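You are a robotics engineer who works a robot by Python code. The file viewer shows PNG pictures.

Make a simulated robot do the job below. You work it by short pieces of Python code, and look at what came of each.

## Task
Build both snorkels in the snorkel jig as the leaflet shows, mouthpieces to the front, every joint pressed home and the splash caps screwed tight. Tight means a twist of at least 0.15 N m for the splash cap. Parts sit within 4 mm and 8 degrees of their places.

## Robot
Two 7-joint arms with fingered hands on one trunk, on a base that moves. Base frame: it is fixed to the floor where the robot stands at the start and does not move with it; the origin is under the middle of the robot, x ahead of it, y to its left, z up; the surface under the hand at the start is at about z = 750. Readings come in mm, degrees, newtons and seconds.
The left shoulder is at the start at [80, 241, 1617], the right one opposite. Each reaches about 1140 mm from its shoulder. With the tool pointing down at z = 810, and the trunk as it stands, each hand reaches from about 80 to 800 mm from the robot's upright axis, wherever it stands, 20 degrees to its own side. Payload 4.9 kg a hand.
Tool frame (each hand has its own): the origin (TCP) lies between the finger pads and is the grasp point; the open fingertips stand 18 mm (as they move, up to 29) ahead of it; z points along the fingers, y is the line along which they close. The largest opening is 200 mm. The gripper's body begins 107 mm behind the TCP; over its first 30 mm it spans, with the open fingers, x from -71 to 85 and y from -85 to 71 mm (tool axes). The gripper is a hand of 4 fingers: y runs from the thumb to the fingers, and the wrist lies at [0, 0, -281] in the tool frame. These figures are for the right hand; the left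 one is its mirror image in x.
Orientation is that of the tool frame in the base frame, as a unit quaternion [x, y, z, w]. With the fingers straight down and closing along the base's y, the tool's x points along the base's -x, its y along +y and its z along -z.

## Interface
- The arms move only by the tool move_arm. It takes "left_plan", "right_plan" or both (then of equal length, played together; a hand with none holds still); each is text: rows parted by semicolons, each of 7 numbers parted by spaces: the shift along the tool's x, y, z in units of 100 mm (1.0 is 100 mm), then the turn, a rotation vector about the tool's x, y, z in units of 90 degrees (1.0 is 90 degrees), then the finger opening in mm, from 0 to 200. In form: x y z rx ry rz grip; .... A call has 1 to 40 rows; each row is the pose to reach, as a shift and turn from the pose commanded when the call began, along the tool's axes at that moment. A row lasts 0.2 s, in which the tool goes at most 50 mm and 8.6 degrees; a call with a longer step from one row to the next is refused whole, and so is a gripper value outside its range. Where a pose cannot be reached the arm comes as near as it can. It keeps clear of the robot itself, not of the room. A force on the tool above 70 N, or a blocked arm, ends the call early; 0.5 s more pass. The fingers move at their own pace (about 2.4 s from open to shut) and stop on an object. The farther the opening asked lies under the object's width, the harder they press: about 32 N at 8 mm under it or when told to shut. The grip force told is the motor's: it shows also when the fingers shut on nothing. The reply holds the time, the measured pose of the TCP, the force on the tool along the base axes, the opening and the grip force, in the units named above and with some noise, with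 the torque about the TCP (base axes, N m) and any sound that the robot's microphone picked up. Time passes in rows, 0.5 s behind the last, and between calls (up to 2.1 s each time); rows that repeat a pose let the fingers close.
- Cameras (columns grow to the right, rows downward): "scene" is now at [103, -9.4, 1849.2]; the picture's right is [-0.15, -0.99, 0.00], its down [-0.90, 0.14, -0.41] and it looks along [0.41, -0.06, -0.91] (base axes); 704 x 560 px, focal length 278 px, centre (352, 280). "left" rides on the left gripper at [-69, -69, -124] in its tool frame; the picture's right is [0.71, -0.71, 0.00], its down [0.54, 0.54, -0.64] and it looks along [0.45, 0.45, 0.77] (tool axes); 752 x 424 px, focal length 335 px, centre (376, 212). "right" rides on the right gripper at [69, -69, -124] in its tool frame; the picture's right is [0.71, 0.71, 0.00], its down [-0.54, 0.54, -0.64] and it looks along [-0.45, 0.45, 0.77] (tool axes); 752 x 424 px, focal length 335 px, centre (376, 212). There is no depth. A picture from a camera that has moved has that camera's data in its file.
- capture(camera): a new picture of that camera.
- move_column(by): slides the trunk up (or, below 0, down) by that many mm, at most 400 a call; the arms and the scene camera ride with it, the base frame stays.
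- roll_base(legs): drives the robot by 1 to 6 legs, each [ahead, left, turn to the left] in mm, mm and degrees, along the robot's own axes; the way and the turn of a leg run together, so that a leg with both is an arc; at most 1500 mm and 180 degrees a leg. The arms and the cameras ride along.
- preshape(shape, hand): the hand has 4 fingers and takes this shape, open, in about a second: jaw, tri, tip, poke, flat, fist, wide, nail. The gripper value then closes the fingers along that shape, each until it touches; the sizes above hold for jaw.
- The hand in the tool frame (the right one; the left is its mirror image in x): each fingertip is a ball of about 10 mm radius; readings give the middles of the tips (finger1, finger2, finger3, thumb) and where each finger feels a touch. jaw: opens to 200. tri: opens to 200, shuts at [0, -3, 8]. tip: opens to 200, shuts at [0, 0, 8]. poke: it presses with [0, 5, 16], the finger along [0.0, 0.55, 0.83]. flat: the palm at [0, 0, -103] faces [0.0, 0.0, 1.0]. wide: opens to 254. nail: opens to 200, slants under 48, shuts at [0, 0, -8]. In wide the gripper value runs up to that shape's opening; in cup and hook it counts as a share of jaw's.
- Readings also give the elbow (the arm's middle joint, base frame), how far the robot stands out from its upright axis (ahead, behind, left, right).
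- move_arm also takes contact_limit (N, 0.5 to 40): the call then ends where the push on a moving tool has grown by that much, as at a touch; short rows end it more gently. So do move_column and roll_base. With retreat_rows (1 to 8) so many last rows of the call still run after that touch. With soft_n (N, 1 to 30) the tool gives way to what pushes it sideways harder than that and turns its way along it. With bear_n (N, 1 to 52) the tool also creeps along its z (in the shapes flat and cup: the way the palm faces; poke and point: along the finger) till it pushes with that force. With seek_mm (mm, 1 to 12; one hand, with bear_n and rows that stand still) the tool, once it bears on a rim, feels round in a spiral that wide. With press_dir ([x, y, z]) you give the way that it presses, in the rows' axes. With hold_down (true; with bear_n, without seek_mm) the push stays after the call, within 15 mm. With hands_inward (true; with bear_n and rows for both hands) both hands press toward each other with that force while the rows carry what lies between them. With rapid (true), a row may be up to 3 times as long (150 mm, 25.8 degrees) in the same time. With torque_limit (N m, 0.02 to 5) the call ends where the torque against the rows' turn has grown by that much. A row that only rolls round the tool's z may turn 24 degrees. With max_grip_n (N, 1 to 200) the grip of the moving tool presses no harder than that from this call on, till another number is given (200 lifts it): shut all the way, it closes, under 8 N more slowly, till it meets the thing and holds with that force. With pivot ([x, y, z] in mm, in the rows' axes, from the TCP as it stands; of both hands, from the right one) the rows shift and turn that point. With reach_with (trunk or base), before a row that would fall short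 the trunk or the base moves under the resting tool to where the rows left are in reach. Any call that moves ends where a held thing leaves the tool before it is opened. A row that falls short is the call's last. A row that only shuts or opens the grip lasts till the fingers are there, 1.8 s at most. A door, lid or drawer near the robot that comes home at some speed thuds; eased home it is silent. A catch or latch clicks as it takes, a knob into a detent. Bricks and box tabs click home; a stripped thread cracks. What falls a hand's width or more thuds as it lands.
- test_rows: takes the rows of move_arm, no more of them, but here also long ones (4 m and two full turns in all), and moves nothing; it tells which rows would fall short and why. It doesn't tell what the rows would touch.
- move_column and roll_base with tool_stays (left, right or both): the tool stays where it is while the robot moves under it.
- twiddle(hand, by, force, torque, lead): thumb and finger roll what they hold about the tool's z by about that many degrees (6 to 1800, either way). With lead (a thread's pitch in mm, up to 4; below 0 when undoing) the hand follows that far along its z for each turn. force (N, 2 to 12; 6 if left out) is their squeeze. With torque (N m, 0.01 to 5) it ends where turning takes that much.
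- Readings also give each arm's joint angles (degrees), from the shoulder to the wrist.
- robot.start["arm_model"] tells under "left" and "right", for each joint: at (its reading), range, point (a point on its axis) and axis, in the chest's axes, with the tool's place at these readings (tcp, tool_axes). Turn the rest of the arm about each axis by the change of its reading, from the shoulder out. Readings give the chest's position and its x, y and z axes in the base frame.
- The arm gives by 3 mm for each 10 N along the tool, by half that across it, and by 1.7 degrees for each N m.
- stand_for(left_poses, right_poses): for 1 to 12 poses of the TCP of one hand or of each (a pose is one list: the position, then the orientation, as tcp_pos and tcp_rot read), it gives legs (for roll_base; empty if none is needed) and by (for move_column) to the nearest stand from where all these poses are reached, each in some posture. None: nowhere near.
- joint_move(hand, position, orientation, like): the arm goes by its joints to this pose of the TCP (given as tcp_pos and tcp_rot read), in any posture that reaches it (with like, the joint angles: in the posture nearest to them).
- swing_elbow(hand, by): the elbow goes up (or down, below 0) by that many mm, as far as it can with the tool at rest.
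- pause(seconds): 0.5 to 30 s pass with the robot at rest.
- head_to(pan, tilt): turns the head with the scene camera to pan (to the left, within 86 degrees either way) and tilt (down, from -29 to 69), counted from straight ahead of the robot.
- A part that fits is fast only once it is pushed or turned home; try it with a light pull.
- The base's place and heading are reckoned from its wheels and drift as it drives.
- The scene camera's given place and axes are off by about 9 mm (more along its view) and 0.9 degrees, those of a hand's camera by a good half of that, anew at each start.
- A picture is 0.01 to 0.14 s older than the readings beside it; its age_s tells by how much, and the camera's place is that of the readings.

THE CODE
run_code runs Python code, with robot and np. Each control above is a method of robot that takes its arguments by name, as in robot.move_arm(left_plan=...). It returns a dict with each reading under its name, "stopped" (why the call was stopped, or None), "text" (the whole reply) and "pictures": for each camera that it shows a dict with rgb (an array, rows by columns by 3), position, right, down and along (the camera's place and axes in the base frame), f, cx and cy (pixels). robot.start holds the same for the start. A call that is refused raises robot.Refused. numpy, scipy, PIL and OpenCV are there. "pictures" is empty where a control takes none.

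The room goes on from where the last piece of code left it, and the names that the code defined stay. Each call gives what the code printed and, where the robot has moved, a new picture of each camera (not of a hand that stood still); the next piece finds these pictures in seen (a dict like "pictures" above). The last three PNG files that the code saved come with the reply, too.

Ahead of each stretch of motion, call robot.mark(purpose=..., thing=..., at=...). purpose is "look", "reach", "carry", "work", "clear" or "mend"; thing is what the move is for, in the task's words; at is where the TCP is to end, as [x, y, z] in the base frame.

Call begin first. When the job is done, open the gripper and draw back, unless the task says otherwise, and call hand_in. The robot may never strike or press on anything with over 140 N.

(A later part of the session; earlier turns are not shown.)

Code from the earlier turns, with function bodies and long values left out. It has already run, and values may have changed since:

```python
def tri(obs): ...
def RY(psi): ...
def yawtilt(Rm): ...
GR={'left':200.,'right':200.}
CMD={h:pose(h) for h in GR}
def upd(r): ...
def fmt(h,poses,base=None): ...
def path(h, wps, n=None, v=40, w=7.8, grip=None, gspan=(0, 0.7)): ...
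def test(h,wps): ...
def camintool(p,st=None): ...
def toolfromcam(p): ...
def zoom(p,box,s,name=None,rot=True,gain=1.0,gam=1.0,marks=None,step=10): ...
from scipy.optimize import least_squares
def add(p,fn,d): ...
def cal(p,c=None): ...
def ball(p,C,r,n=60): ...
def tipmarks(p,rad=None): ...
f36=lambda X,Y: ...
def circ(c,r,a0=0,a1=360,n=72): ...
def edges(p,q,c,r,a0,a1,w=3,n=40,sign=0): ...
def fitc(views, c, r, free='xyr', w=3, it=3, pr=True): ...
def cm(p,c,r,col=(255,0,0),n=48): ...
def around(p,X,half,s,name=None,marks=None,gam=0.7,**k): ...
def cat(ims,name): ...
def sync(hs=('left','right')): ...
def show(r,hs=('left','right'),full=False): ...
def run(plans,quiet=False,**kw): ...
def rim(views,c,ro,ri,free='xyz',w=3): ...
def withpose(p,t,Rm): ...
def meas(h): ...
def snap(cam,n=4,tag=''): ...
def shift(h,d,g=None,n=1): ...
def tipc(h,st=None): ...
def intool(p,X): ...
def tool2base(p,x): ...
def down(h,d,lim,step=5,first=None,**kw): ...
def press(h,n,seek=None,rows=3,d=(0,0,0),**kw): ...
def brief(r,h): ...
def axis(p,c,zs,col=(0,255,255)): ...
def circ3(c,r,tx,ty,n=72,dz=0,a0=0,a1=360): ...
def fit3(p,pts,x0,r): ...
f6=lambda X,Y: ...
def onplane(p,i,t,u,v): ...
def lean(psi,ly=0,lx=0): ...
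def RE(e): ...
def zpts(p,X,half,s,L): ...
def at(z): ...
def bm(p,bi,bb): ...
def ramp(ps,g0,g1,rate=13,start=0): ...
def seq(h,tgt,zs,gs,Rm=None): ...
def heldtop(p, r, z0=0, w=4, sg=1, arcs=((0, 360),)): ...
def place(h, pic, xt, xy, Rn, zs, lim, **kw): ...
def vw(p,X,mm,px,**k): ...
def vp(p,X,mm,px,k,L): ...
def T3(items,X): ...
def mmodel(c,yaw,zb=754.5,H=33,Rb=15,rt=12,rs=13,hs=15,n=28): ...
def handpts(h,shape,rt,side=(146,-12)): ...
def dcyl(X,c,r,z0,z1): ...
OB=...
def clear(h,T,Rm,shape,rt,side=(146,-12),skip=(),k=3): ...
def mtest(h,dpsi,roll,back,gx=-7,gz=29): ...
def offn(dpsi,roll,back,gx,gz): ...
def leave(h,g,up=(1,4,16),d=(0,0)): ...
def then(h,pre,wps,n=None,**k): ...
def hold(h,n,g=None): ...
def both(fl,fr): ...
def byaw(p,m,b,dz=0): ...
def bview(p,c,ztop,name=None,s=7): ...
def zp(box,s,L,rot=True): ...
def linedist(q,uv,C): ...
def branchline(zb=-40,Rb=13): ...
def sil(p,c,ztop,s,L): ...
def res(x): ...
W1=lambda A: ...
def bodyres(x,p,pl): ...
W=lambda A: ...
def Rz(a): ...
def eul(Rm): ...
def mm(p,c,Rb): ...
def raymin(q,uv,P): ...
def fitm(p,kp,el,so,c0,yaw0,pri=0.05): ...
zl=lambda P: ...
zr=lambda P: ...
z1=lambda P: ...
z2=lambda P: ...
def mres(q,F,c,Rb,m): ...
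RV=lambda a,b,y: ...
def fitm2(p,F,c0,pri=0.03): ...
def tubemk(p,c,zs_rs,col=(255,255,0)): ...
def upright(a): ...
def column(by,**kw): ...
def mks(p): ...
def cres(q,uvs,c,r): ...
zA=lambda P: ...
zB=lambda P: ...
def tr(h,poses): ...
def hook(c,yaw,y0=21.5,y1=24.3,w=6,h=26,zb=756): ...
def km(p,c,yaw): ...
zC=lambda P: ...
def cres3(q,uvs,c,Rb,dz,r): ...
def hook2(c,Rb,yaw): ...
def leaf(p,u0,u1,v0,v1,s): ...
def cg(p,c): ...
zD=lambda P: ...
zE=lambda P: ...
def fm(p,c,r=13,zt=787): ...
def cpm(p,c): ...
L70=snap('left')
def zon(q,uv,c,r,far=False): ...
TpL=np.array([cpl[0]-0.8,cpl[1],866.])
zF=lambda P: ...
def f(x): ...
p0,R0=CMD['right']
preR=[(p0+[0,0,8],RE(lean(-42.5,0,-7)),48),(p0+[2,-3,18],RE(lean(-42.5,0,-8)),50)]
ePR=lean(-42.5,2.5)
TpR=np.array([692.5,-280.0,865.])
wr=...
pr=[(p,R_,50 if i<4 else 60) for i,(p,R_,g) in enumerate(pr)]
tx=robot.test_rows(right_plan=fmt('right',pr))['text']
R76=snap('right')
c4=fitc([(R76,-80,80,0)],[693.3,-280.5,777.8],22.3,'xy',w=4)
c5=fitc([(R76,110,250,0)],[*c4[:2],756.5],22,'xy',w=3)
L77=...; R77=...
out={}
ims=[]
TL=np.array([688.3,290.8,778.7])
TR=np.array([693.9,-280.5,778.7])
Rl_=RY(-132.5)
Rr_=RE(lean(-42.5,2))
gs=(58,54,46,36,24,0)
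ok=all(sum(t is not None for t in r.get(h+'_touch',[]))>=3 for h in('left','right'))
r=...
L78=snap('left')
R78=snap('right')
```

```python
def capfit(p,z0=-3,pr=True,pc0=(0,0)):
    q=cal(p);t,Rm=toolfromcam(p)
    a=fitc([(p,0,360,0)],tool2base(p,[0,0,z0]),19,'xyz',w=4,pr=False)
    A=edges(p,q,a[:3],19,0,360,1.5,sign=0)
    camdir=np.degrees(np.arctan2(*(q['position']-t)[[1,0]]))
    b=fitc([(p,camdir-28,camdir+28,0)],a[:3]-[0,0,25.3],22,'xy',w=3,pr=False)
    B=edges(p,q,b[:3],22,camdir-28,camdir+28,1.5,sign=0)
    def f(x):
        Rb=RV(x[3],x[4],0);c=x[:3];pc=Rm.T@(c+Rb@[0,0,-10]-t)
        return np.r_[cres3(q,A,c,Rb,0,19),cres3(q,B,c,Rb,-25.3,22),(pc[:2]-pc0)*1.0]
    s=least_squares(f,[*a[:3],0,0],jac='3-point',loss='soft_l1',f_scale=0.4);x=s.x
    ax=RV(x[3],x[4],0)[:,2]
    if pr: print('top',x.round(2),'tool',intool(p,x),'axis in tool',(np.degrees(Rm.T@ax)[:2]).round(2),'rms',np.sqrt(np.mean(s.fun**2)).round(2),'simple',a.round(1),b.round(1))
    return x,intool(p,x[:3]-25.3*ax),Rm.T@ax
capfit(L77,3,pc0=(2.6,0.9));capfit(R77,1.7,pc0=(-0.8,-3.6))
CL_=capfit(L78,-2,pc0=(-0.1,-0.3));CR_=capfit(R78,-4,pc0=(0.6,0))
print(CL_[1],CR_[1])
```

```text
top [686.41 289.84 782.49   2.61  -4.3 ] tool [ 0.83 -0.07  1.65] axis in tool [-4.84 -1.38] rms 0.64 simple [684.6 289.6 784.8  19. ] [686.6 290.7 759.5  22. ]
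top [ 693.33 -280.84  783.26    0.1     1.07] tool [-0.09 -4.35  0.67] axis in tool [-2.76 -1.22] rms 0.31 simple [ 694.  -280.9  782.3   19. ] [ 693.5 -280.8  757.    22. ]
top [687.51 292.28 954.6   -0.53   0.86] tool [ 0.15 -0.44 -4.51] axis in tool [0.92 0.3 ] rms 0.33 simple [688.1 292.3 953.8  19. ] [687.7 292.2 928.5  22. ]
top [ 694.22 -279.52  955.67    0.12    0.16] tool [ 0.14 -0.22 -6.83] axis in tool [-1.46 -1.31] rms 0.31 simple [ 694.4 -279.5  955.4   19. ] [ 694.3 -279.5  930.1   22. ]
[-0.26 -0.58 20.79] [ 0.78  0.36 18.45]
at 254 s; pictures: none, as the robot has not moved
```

```python
hovL=np.array([447.8,92.2,1146.])
wl=[(np.array([640,258,1035.]),-105),(np.array([560,190,1125.]),-52),(hovL+[45,40,7],0),(hovL+[5,4,4],37),(hovL,45)]
er=yawtilt(CMD['right'][1]);E=lambda psi:(er[0],er[1],psi)
WR=np.array([505,-150,1146.])
wr=[(np.array([650,-238,1030.]),E(-28)),(np.array([580,-190,1115.]),E(20)),(WR+[18,-8,2],E(75)),(WR,E(95))]
n=max(path('left',wl,'?',w=8.0),path('right',wr,'?',w=8.0))
pl=path('left',wl,n,w=8.0);pr=path('right',wr,n,w=8.0)
for a,b in zip(pl,pr): print(a[0].round(0),yawtilt(a[1])[2].round(),clear('left',a[0],a[1],'jaw',29,k=1),b[0].round(0),yawtilt(b[1])[2].round(),clear('right',b[0],b[1],'jaw',29,k=2))
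print(robot.test_rows(left_plan=fmt('left',pl),right_plan=fmt('right',pr))['text'][:300])
```

```text
[680. 286. 964.] -128.0 [(58.2, 'leaflet')] [ 687. -273.  963.] -41.0 [(19.7, 'wall'), (72.3, 'leaflet')]
[666. 277. 991.] -120.0 [(76.5, 'leaflet')] [ 674. -260.  988.] -37.0 [(33.8, 'wall'), (92.2, 'leaflet')]
[ 653.  267. 1016.] -113.0 [(94.9, 'leaflet')] [ 660. -247. 1014.] -32.0 [(47.5, 'wall'), (117.0, 'leaflet')]
[ 639.  258. 1036.] -105.0 [(112.6, 'leaflet')] [ 646. -235. 1036.] -26.0 [(59.4, 'wall'), (136.0, 'leaflet')]
[ 627.  248. 1053.] -97.0 [(118.3, 'floatL')] [ 634. -226. 1053.] -20.0 [(65.8, 'wall'), (147.2, 'leaflet')]
[ 614.  238. 1070.] -89.0 [(113.2, 'floatL')] [ 623. -218. 1067.] -13.0 [(71.3, 'wall'), (147.0, 'cageR')]
[ 602.  227. 1085.] -81.0 [(113.4, 'floatL')] [ 614. -212. 1079.] -7.0 [(76.4, 'wall'), (143.1, 'cageR')]
[ 591.  217. 1098.] -73.0 [(107.6, 'cageL')] [ 606. -206. 1090.] -1.0 [(74.8, 'wall'), (141.2, 'cageR')]
[ 579.  207. 1110.] -66.0 [(93.5, 'cageL')] [ 597. -201. 1099.] 6.0 [(72.3, 'wall'), (129.8, 'cageR')]
[ 568.  197. 1120.] -58.0 [(81.2, 'cageL')] [ 590. -196. 1107.] 12.0 [(70.4, 'wall'), (117.9, 'cageR')]
[ 557.  187. 1127.] -50.0 [(70.1, 'cageL')] [ 582. -191. 1113.] 18.0 [(69.3, 'wall'), (107.4, 'cageR')]
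[ 546.  178. 1133.] -42.0 [(60.5, 'cageL')] [ 574. -187. 1119.] 25.0 [(69.1, 'wall'), (98.2, 'cageR')]
[ 536.  169. 1139.] -34.0 [(52.3, 'floatL')] [ 567. -182. 1125.] 31.0 [(69.6, 'wall'), (90.7, 'floatR')]
[ 525.  160. 1144.] -26.0 [(46.8, 'floatL')] [ 560. -178. 1130.] 37.0 [(71.1, 'wall'), (84.9, 'floatR')]
[ 515.  152. 1148.] -18.0 [(43.5, 'floatL')] [ 554. -174. 1135.] 44.0 [(73.4, 'wall'), (80.7, 'floatR')]
[ 506.  143. 1151.] -11.0 [(37.8, 'floatL')] [ 547. -171. 1139.] 50.0 [(76.7, 'wall'), (77.7, 'floatR')]
[ 496.  135. 1153.] -3.0 [(31.6, 'floatL')] [ 541. -167. 1143.] 56.0 [(75.6, 'floatR'), (75.8, 'cageR')]
[ 487.  127. 1153.] 5.0 [(21.4, 'floatL')] [ 535. -164. 1146.] 63.0 [(74.2, 'floatR'), (75.0, 'cageR')]
[ 477.  118. 1153.] 13.0 [(14.7, 'floatL')] [ 529. -161. 1147.] 69.0 [(73.9, 'floatR'), (74.9, 'cageR')]
[ 468.  110. 1152.] 21.0 [(13.3, 'floatL')] [ 523. -158. 1148.] 75.0 [(74.1, 'floatR'), (75.2, 'cageR')]
[ 460.  103. 1151.] 29.0 [(12.4, 'floatL')] [ 517. -155. 1148.] 82.0 [(70.0, 'floatR'), (71.5, 'cageR')]
[ 453.   97. 1150.] 36.0 [(12.9, 'floatL')] [ 511. -153. 1147.] 88.0 [(60.7, 'floatR'), (63.2, 'cageR')]
[ 449.   93. 1148.] 42.0 [(13.1, 'floatL')] [ 507. -151. 1147.] 93.0 [(54.3, 'floatR'), (57.3, 'cageR')]
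[ 448.   92. 1146.] 45.0 [(12.0, 'floatL')] [ 505. -150. 1146.] 95.0 [(51.4, 'floatR'), (54.7, 'cageR')]
every row is in reach
left fingertips at the last pose, as now bent (base frame): [[467.0, 112.0, 1142.0], [427.0, 112.0, 1143.0], [427.0, 72.0, 1142.0], [467.0, 72.0, 1142.0]]
right fingertips at the last pose, as now bent (base frame): [[508.0, -179.0, 1140.0], [478.0, -152.0, 1140.0], [502.0, -12
at 254 s; pictures: scene
```

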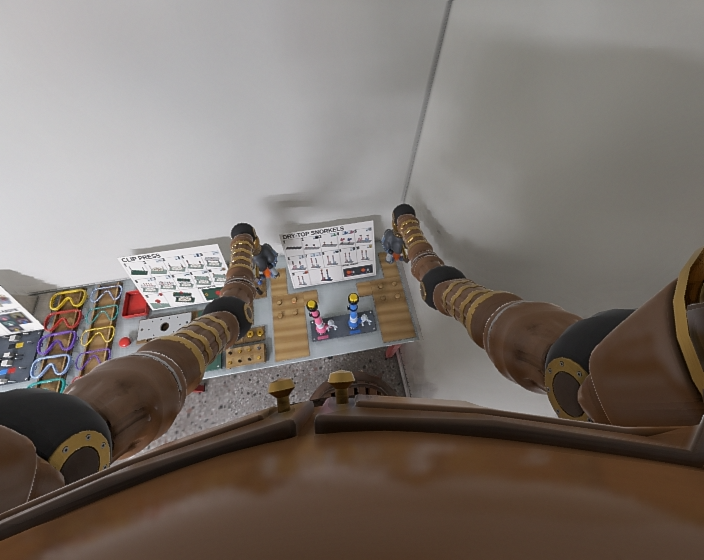

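```python
robot.mark(purpose='carry',thing='splash cap',at=hovL.tolist())
r=run({'left':pl,'right':pr});print(r['stands out'])
L79=snap('left');R79=snap('right')
zoom(L79,(315,75,435,245),7,'a.png',gam=0.55)
around(R79,[448,92,1115],60,8,'b.png',gam=0.55)
```

```text
left err [-1.1 -0.3  2.8]
right err [0.1 0.2 1.7]
t 260.1 stopped: None chest [4.6, -0.1, 1807.1]
left pos [ 446.7   91.9 1148.8] rpy [0.41, -0.11, 44.88] F [0.4, -0.7, -1.0] T [-0.03, -0.05, -0.02] w 47.0 g 16.1
   tips [[-28.3, 0.1, 5.9], [-0.7, 27.8, 4.9], [28.4, -0.2, 5.7], [-0.7, -28.6, 5.8]] elbow [65.5, 245.5, 1359.8] q [-22.3, -7.1, -0.1, 112.9, -0.3, -106.0, 157.2]
right pos [ 505.1 -149.8 1147.7] rpy [-1.32, -1.71, 94.88] F [0.0, 1.0, -0.2] T [-0.02, 0.01, 0.02] w 42.9 g 15.5
   tips [[28.5, 0.2, 6.3], [0.1, 28.0, 7.2], [-28.3, 0.9, 6.9], [-0.4, -28.0, 7.5]] elbow [95.1, -242.5, 1357.6] q [-22.9, -3.3, 11.2, 108.8, 2.1, -103.9, -172.6]
  * left_touch [[-22.1, 0.2, 5.6], [-0.4, 20.3, 5.3], [21.7, 0.0, 6.1], [1.4, -22.3, 5.1]]
  * right_touch [[20.7, 0.9, 7.1], [-0.1, 21.8, 7.4], [-21.5, 1.2, 6.9], [0.3, -20.4, 5.3]]
[602.0, 300.0, 343.0, 344.0]
at 260 s; pictures: scene, right, left, a.png, b.png
```

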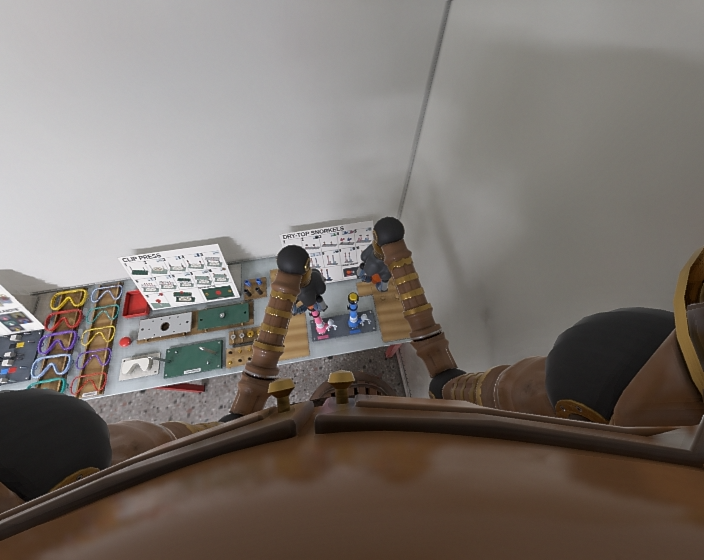

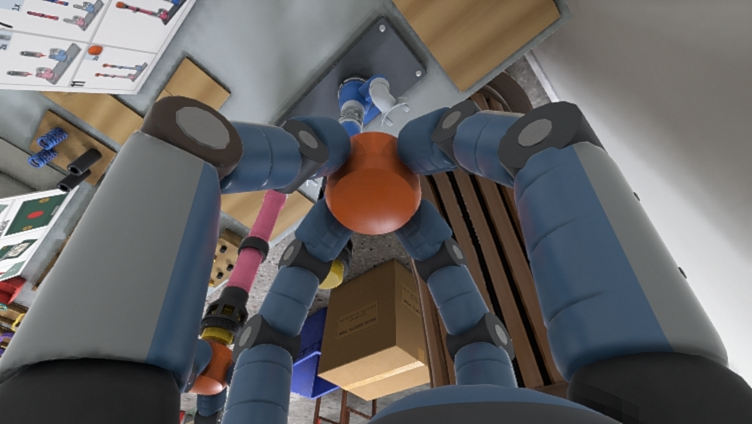

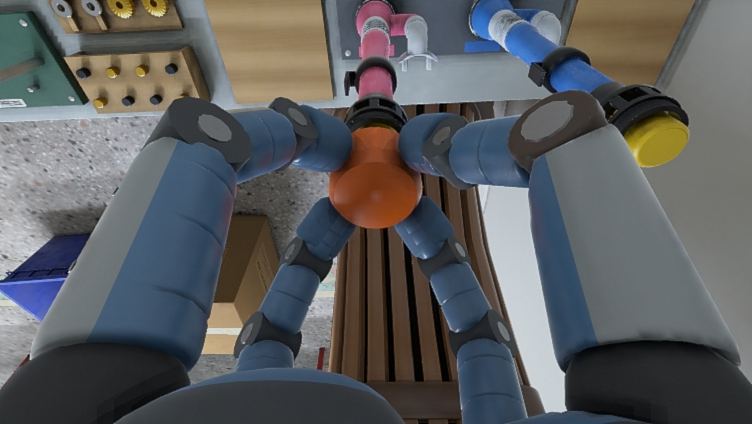

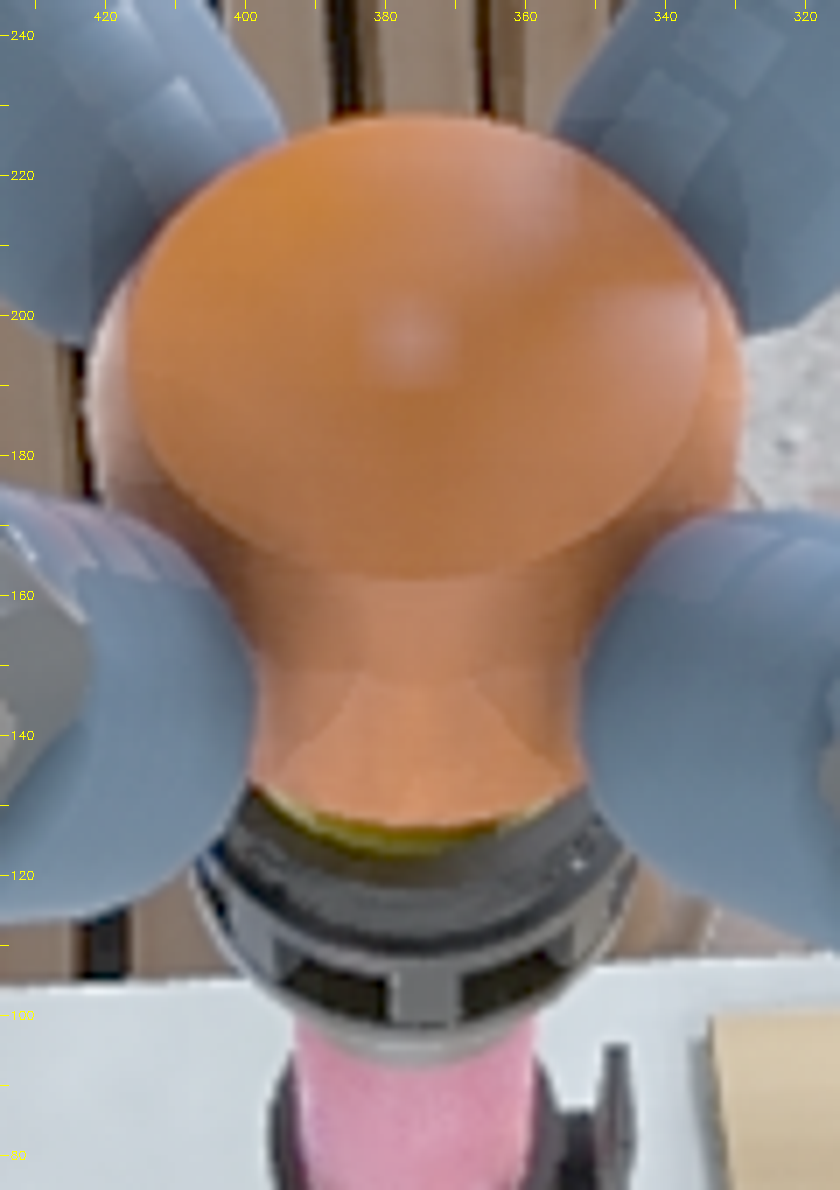

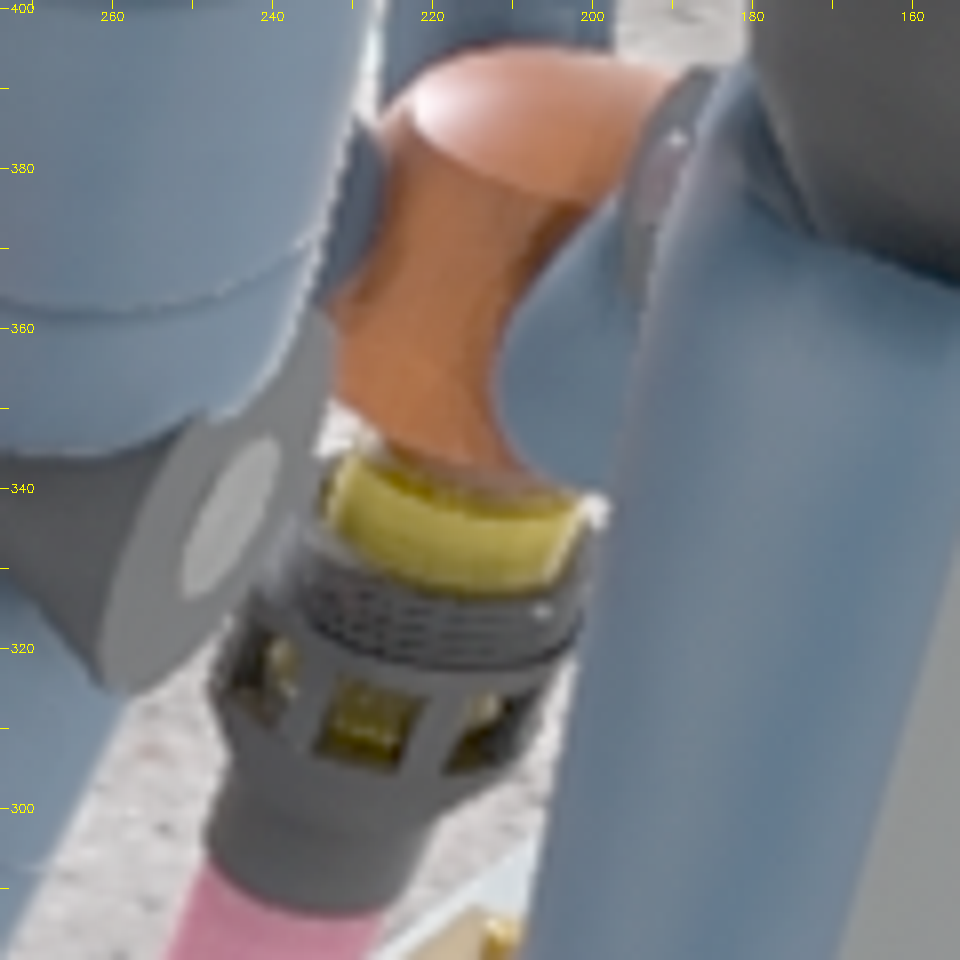

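```python
zG=lambda P:np.array([435,245])-np.array(P)/7;zH=lambda P:np.array([274,401])-np.array(P)/8
qa,qb=cal(L79),cal(R79)
x_,xtL,axL=capfit(L79,-4,pc0=(-0.1,-0.3))
cbA=zG([(250,780),(300,806),(360,823),(415,828),(470,822),(530,806),(582,782)]);shA=zG([(215,868),(260,910),(330,942),(415,957),(500,945),(570,912),(618,862)])
inA=zG([(330,840),(410,857),(480,840)]);soA=zG([(330,1035),(370,1058),(420,1066),(470,1056),(510,1035)])
ctA=edges(L79,qa,x_[:3],19,0,360,1.5,sign=0)
cbB=zH([(335,398),(400,445),(460,465),(510,472)]);ctB=zH([(415,125),(450,160),(510,188),(590,205),(430,70),(480,50),(550,44),(620,52),(680,68)])
inB=zH([(335,520),(370,560),(430,585),(490,595),(545,585)]);nkB=zH([(305,600),(350,640),(420,663),(490,667),(560,650)]);soB=zH([(208,860),(250,895),(320,917),(385,910)])
# calibrate the shoulder edge from L70
zF=lambda P:np.array([430,225])-np.array(P)/8
q7=cal(L70);print('shoulder z',zon(q7,zF([(440,962)])[0],np.array([447.84,93.28]),19.3),'neck base',zon(q7,zF([(440,940)])[0],np.array([447.84,93.28]),18))
def f(x):
    ca,cb,d=x[:3],x[3:6],x[6:9];zs,zn=x[9:11];Z=lambda z:np.array([0,0,z])
    return np.r_[cres(qa,cbA,ca+d,22),0.5*np.array(cres(qa,ctA,ca+d+Z(25.3),19)),cres(qa,shA,ca+Z(zs),19.3),cres(qa,inA,ca,14.5),cres(qa,soA,ca+Z(-48),13.7),
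      cres(qb,cbB,cb+d,22),cres(qb,ctB,cb+d+Z(25.3),19),cres(qb,inB,cb,14.5),cres(qb,nkB,cb+Z(zs),18.5),cres(qb,soB,cb+Z(-48),13.7),(ca[2]-1109.5)*0.3,(cb[2]-1109.5)*0.3,(zs+8.5)*0.5,zn]
s=least_squares(f,[447.8,92.2,1109.5,447.8,92.2,1109.5,0,0,18,-8.5,0],jac='3-point',loss='soft_l1',f_scale=0.5);print(s.x.round(2),np.sqrt(np.mean(s.fun**2)));XC=s.x
print((0.4*np.sqrt(np.diag(np.linalg.inv(s.jac.T@s.jac)))).round(2))
```

```text
top [ 447.41   91.46 1153.99    0.89   -1.05] tool [-0.18 -0.75 -5.17] axis in tool [1.26 0.52] rms 0.41 simple [ 446.4   91.5 1152.7   19. ] [ 447.    91.8 1127.4   22. ]
shoulder z 1101.2 neck base 1101.6
[ 448.47   91.41 1110.99  448.77   88.26 1111.84   -1.37    0.04   17.08
   -8.28    0.  ] 0.7259946868201833
[0.27 0.21 0.59 0.98 2.01 1.22 0.24 0.23 0.47 0.34 0.4 ]
at 260 s; pictures: none, as the robot has not moved
```

```python
t,Rm=toolfromcam(L79);cb0=XC[:3]+XC[6:9];xt=intool(L79,cb0);print(xt)
Rn=RY(45)
zt=XC[2]
robot.mark(purpose='carry',thing='splash cap',at=(np.r_[XC[:2],zt-3]-Rn@xt).tolist())
r=place('left',L79,xt,XC[:2],Rn,zt+np.array([12,8,4,1,-1.5,-4,-6.5,-9,-11]),4)
L80=snap('left');R80=snap('right');print(tool2base(L80,xt)-XC[:3])
cat([zoom(L80,(315,75,435,245),5,gam=0.55),zoom(R80,(154,281,274,401),7,gam=0.55)],'a.png')
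```

```text
[ 0.09 -0.73 20.76]
t 262.1 stopped: stopped in row 7 (left hand): the force on the tool changed by as much as was asked; the commanded pose now lies on the row's line, as far along as the tool got chest [4.8, 0.0, 1807.1]
left pos [ 448.6   92.1 1129.6] rpy [-0.23, 0.09, 45.44] F [0.1, -0.7, 1.7] T [-0.04, 0.03, -0.02] w 47.0 g 15.9
   tips [[-28.3, 0.1, 5.9], [-0.7, 27.8, 4.9], [28.4, -0.2, 5.7], [-0.7, -28.6, 5.8]] elbow [62.9, 247.0, 1359.2] q [-21.8, -7.6, -0.1, 110.7, 0.2, -102.7, 157.4]
  * left_touch [[-21.8, -0.3, 5.8], [0.1, 21.4, 4.5], [20.8, -0.5, 6.3], [0.8, -21.4, 5.0]]
  * right_touch [[21.0, 0.5, 6.5], [-0.2, 21.6, 7.5], [-21.3, 1.5, 7.7], [0.2, -21.4, 5.5]]
  * stopped in row 7 (left hand) the force on the tool changed by as much as was asked; the commanded pose now lies on the row's line, as far along as the tool got
["stopped in row 7 (left hand): the force on the tool changed by as much as was asked; the commanded pose now lies on the row's line, as far along as the tool got"]
[ 0.59145181  0.05538975 -2.13542016]
at 262 s; pictures: scene, left, a.png
```

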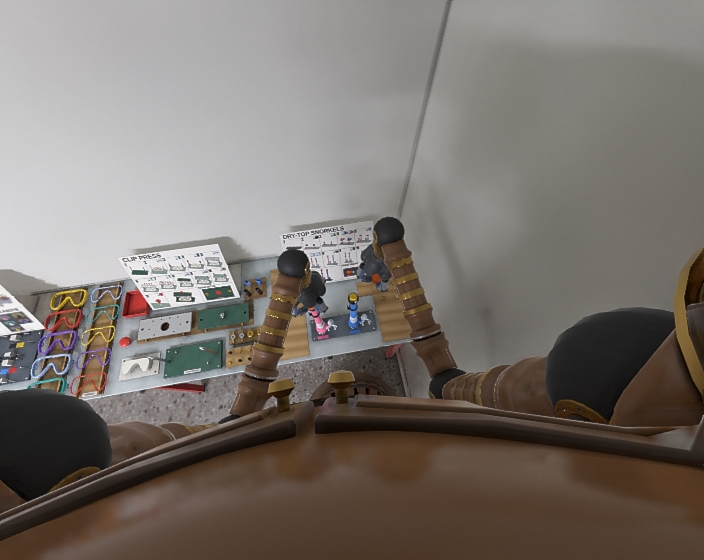

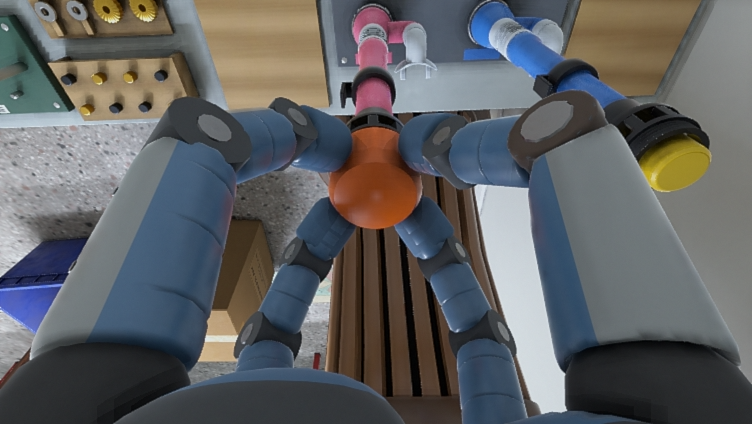

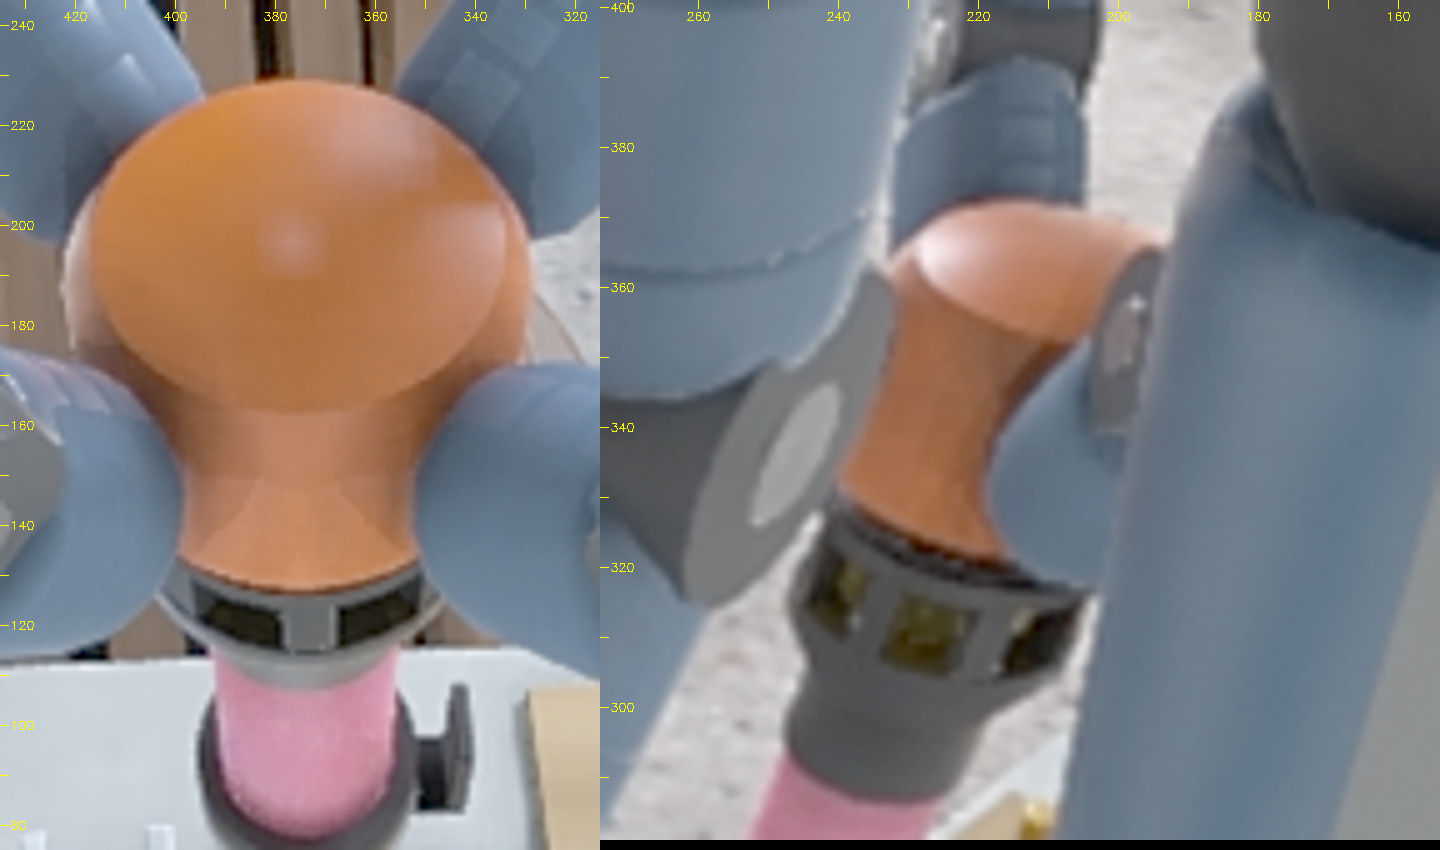

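```python
def turn(h,angs,lim,bear=4,g=None,**kw):
    # clockwise from above = about the tool's +z
    g=GR[h] if g is None else g
    plan='; '.join('0 0 0 0 0 %.4f %.1f'%(a/90,g) for a in angs)
    p0,R0=meas(h)
    a=dict(torque_limit=lim,**kw)
    if bear: a['bear_n']=bear
    r=upd(robot.move_arm(**{h+'_plan':plan},**a));GR[h]=g;CMD[h]=meas(h)
    show(r,(h,));print('dz',round(CMD[h][0][2]-p0[2],1),'dpsi',round((yawtilt(R0)[2]-yawtilt(CMD[h][1])[2])%360,1));return r
robot.mark(purpose='work',thing='splash cap',at=(CMD['left'][0]-[0,0,4]).tolist())
r=turn('left',np.r_[4,np.arange(12,181,12)],0.17)
L81=snap('left');R81=snap('right')
cat([zoom(L81,(315,55,435,245),4.5,gam=0.55),zoom(R81,(154,221,294,401),5,gam=0.55)],'a.png')
```

```text
t 265.7 stopped: None chest [4.2, 0.1, 1807.2]
left pos [ 448.7   92.2 1128.5] rpy [0.38, -0.37, -135.07] F [0.2, 0.1, 4.7] T [0.07, 0.04, 0.02] w 47.0 g 16.5
   tips [[-28.3, 0.1, 5.9], [-0.7, 27.8, 4.9], [28.4, -0.2, 5.7], [-0.7, -28.6, 5.8]] elbow [67.4, 254.7, 1357.6] q [-32.9, -7.7, 9.8, 110.4, 1.7, -102.6, -21.6]
  * left_touch [[-21.7, 0.7, 6.7], [0.2, 21.2, 4.4], [21.1, -0.1, 4.9], [0.2, -21.3, 6.4]]
  * right_touch [[20.7, 1.6, 6.5], [-0.2, 20.9, 7.0], [-21.3, 1.0, 7.0], [0.1, -20.5, 5.4]]
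dz -1.1 dpsi 180.5
at 266 s; pictures: scene, left, a.png
```

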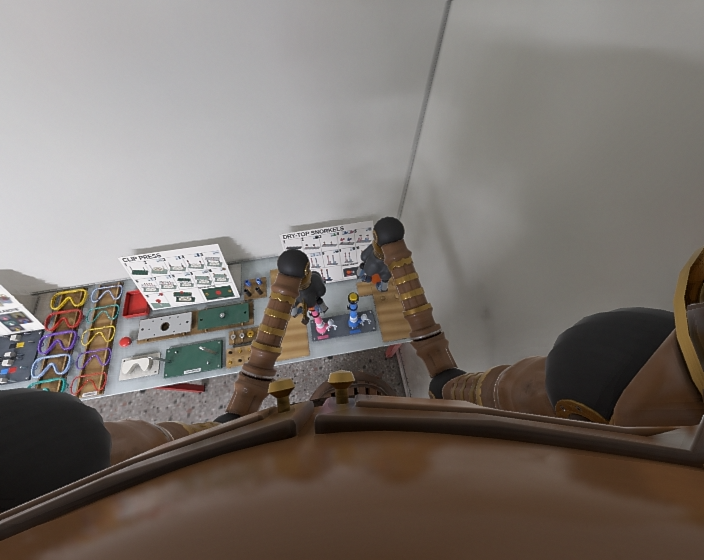

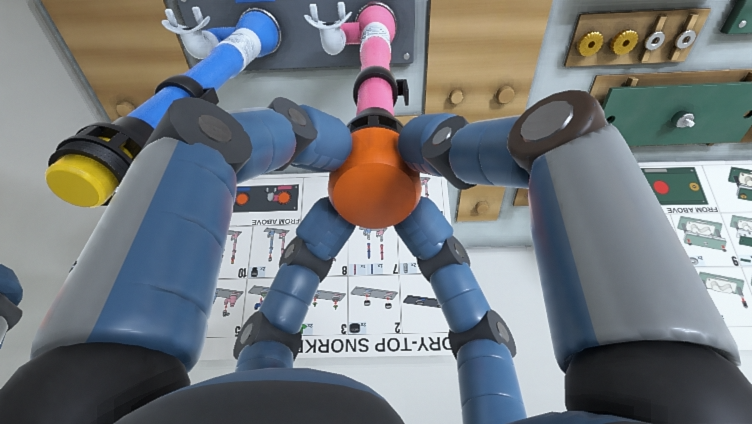

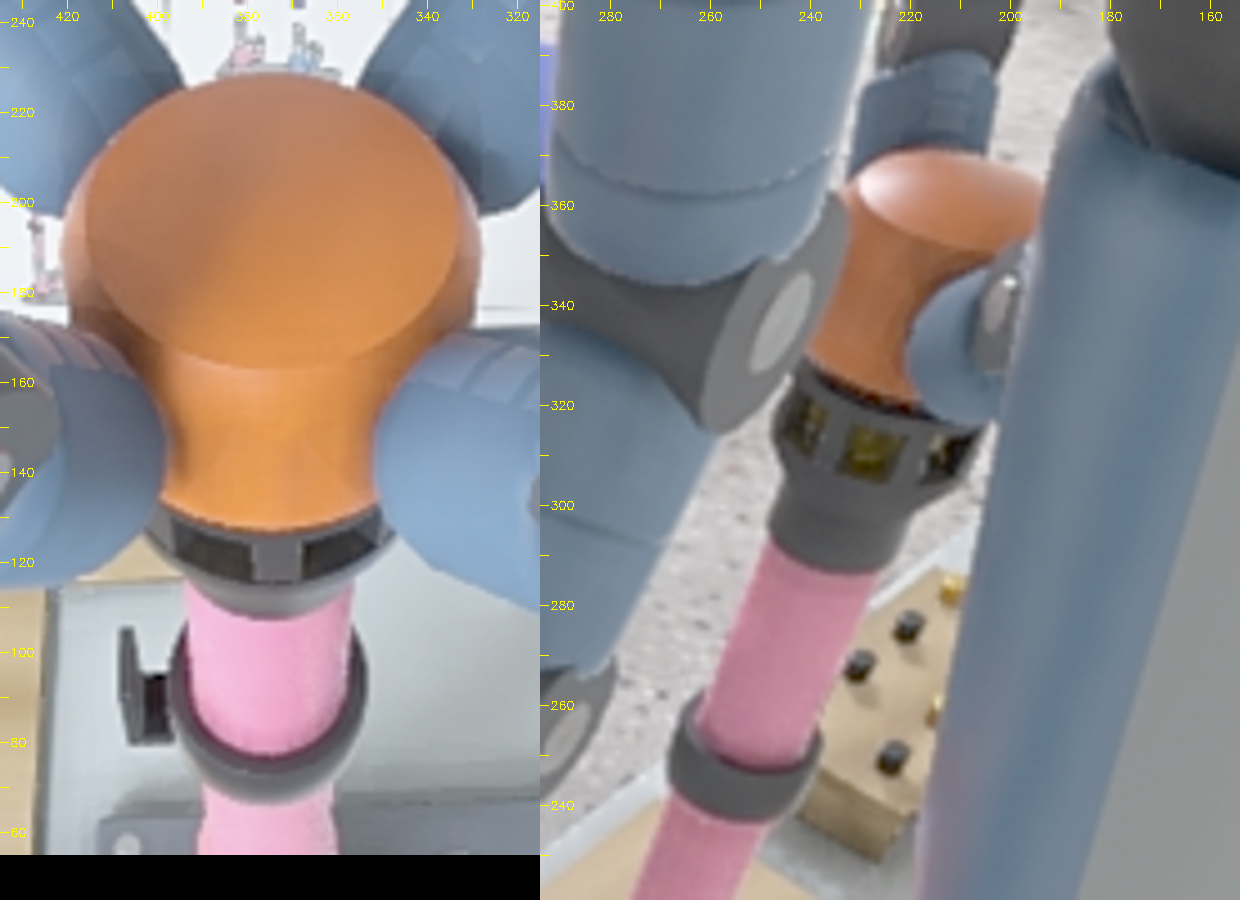

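```python
r=turn('left',np.arange(5,141,5),0.17)
L82=snap('left');R82=snap('right')
cat([zoom(L82,(315,55,435,245),4.5,gam=0.55),zoom(R82,(154,221,294,401),5,gam=0.55)],'a.png')
```

```text
t 271.6 stopped: None chest [4.2, 0.0, 1807.1]
left pos [ 448.5   92.5 1127.3] rpy [-0.33, 0.05, 85.25] F [-1.1, 0.3, 4.4] T [-0.03, -0.03, 0.03] w 46.7 g 15.6
   tips [[-28.3, 0.1, 5.9], [0.0, 26.7, 5.4], [28.4, -0.2, 5.7], [-0.7, -28.6, 5.8]] elbow [70.4, 266.0, 1359.0] q [-42.6, -8.1, 18.1, 110.4, 2.4, -102.2, -159.5]
  * left_touch [[-22.0, 0.1, 5.8], [-0.2, 19.7, 5.6], [21.0, -0.7, 5.1], [0.1, -22.1, 5.6]]
  * right_touch [[21.0, 1.0, 5.7], [-0.1, 21.2, 7.1], [-21.4, 0.8, 7.1], [0.5, -20.6, 7.1]]
dz -1.2 dpsi 139.7
at 272 s; pictures: scene, left, a.png
```

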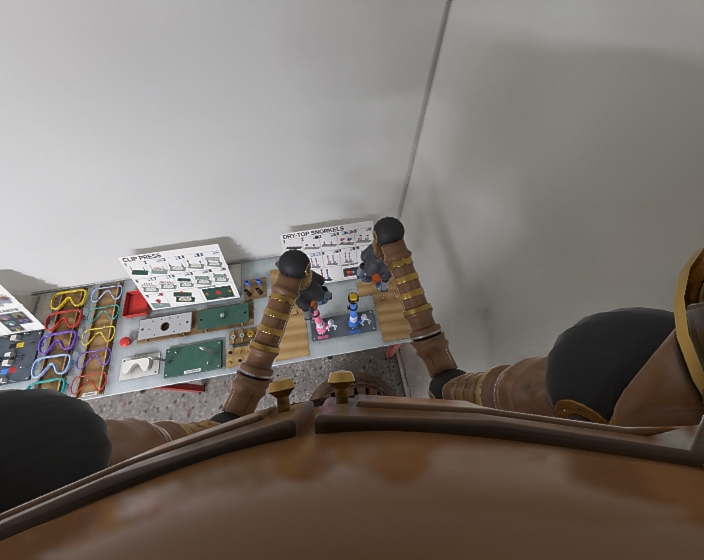

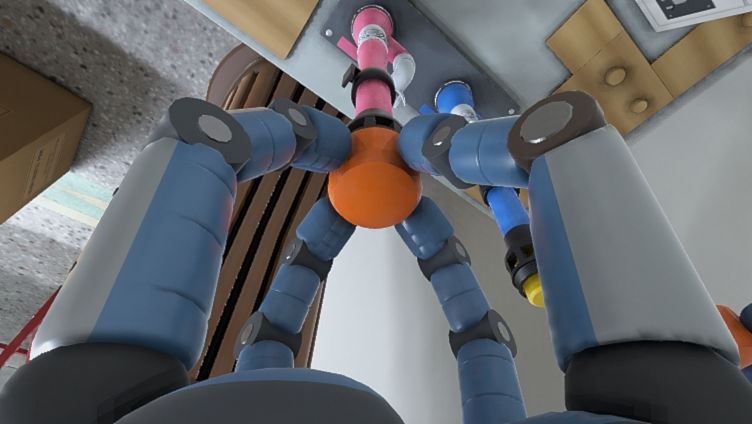

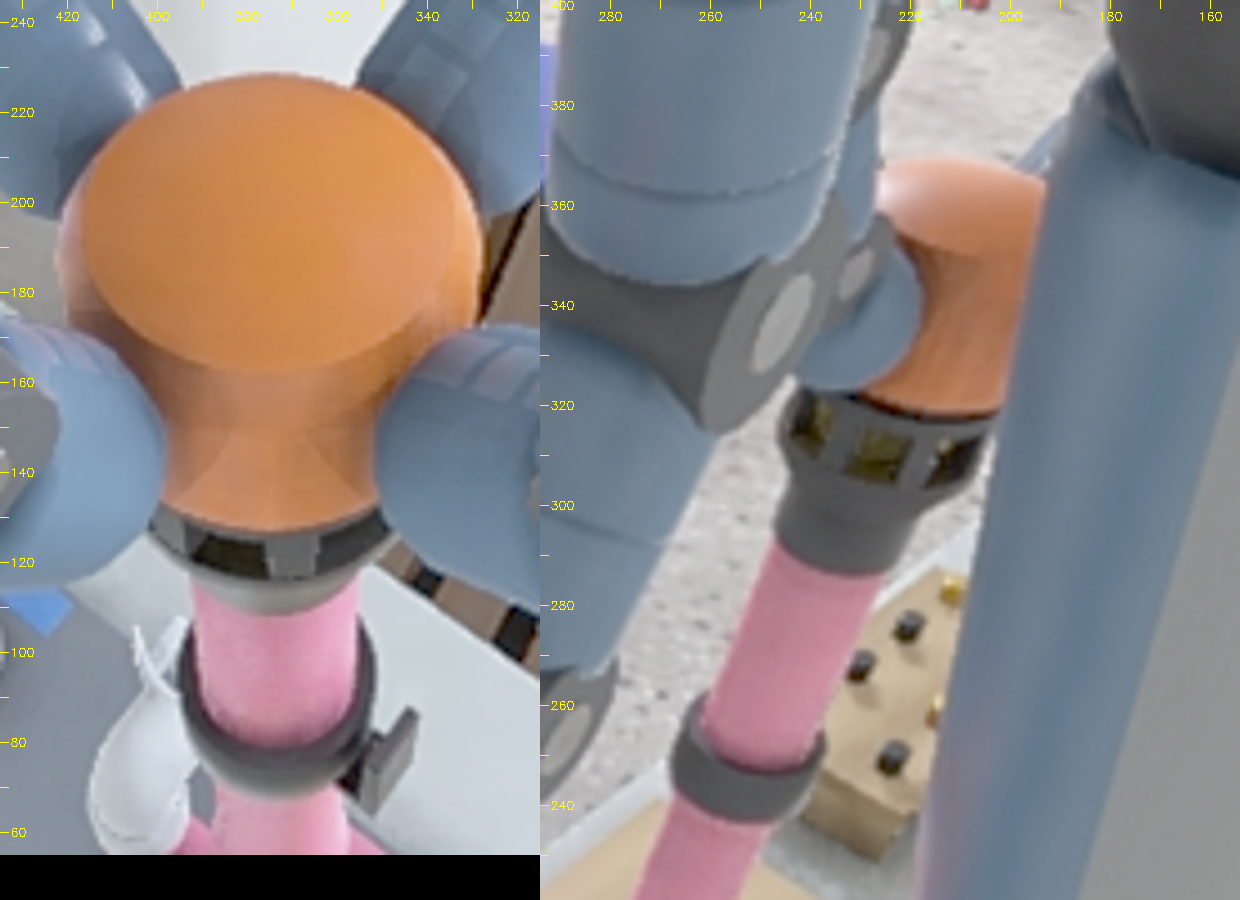

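```python
def regrip(h,back,up=1.2,g=58):
    n=int(np.ceil(back/22));angs=np.linspace(0,-back,n+1)[1:]
    rows=[(0,g),(0,g)]+[(a,g) for a in angs]+[(-back,g-6),(-back,g-16),(-back,g-30),(-back,0)]
    plan='; '.join('0 0 %.4f 0 0 %.4f %.1f'%(-up/100,a/90,gg) for a,gg in rows)
    r=upd(robot.move_arm(**{h+'_plan':plan},max_grip_n=16));GR[h]=0;CMD[h]=meas(h);show(r,(h,));return r
r=regrip('left',220)
L83=snap('left');R83=snap('right')
cat([zoom(L83,(315,55,435,245),4.5,gam=0.55),zoom(R83,(154,221,294,401),5,gam=0.55)],'a.png')
```

```text
t 276.6 stopped: None chest [4.7, 0.0, 1807.1]
left pos [ 448.7   92.2 1126.2] rpy [0.13, -0.09, -54.9] F [-0.9, -0.8, -1.1] T [-0.01, -0.01, -0.03] w 47.7 g 15.8
   tips [[-28.3, 0.1, 5.9], [0.5, 28.2, 6.0], [29.3, 0.6, 6.2], [0.6, -30.2, 6.4]] elbow [63.5, 246.1, 1359.3] q [-21.5, -7.7, -0.5, 110.3, -0.2, -102.4, 57.0]
  * left_mean force [0.0, -0.17, 0.4]
  * left_touch [[-21.0, 0.5, 6.4], [0.1, 20.8, 5.6], [22.0, -0.6, 6.2], [-0.1, -22.6, 5.8]]
  * right_mean force [-0.03, -0.01, -0.28]
  * right_touch [[21.2, 1.3, 5.2], [-0.2, 20.5, 7.3], [-20.6, 1.4, 6.3], [0.1, -21.1, 5.9]]
at 277 s; pictures: scene, left, a.png
```

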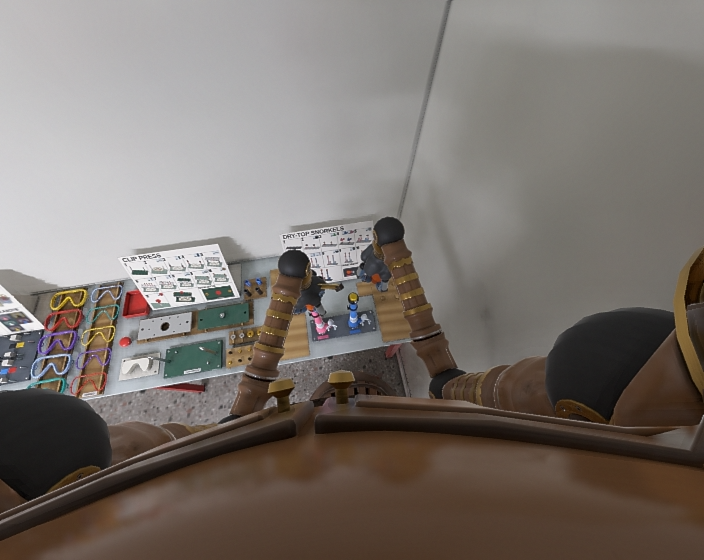

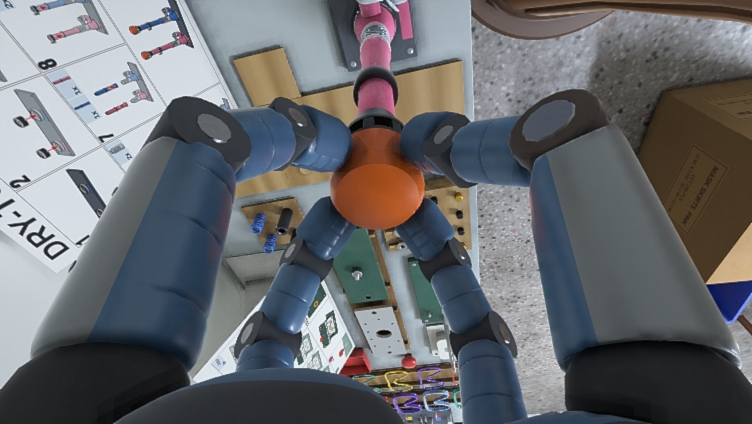

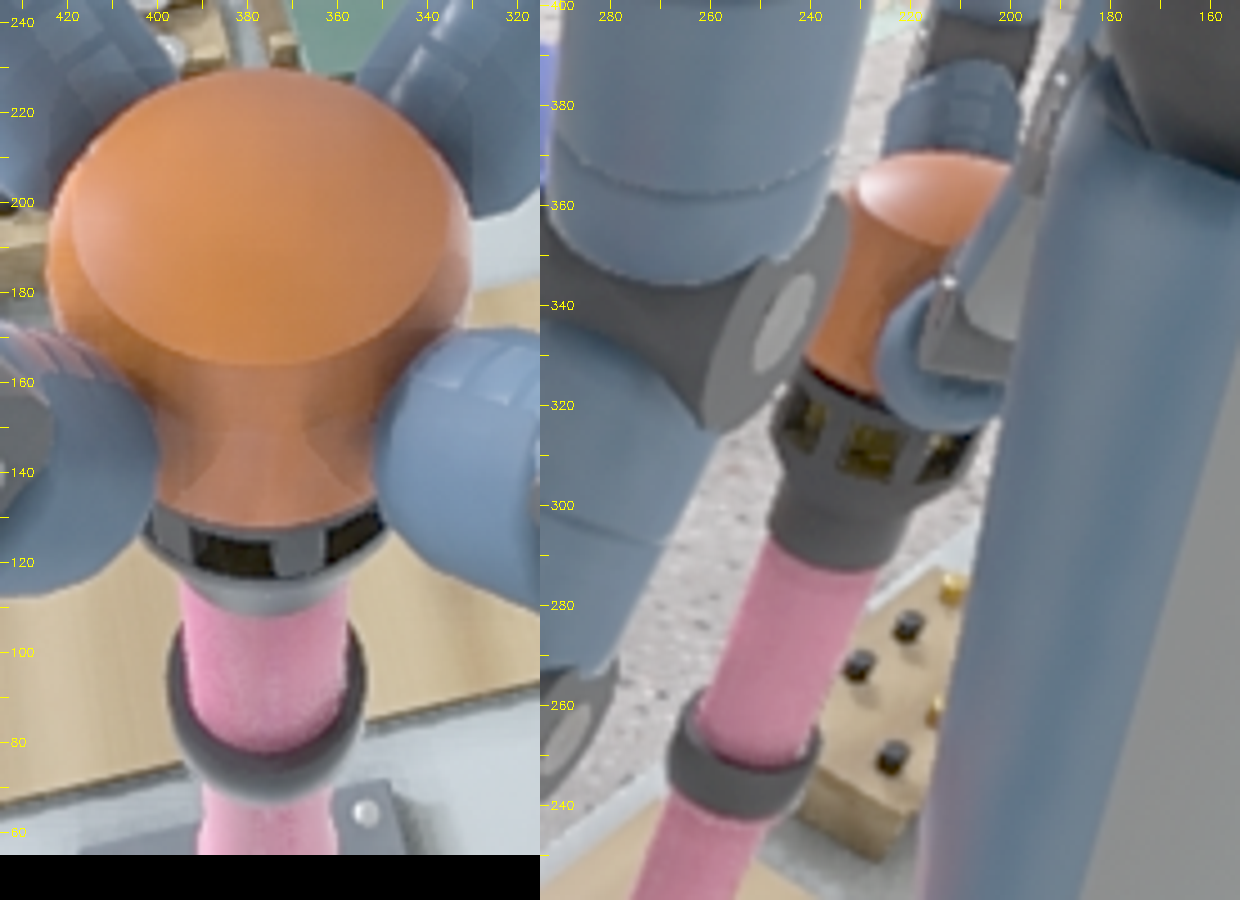

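```python
r=turn('left',np.arange(1,41)*4.5,0.17,bear=3)
print([ (k,v) for k,v in r.items() if 'left' in k and ('torque' in k or 'force' in k)])
L84=snap('left');R84=snap('right')
cat([zoom(L84,(315,55,435,245),4.5,gam=0.55),zoom(R84,(154,221,294,401),5,gam=0.55)],'a.png')
```

```text
t 285.1 stopped: None chest [4.3, -0.3, 1807.1]
left pos [ 448.7   92.9 1125.6] rpy [0.07, 0.32, 125.17] F [-1.0, -0.2, 1.9] T [0.02, 0.1, 0.04] w 47.6 g 15.4
   tips [[-28.3, 0.1, 5.9], [0.0, 27.6, 6.0], [29.3, 0.6, 6.2], [0.6, -30.2, 6.4]] elbow [66.5, 258.4, 1357.9] q [-33.5, -7.9, 10.4, 110.2, 1.6, -102.0, -121.2]
  * left_touch [[-20.8, 1.3, 5.4], [-0.1, 19.8, 6.5], [21.6, -1.0, 6.2], [-0.8, -22.0, 5.8]]
  * right_touch [[20.8, 1.3, 6.0], [0.5, 20.7, 6.8], [-21.1, 0.6, 7.0], [-0.6, -21.0, 5.9]]
dz -0.6 dpsi 179.9
[('left_force', [-1.0, -0.2, 1.9]), ('left_ft_torque', [0.02, 0.1, 0.04]), ('left_grasp_force', 15.4)]
at 285 s; pictures: scene, left, a.png
```

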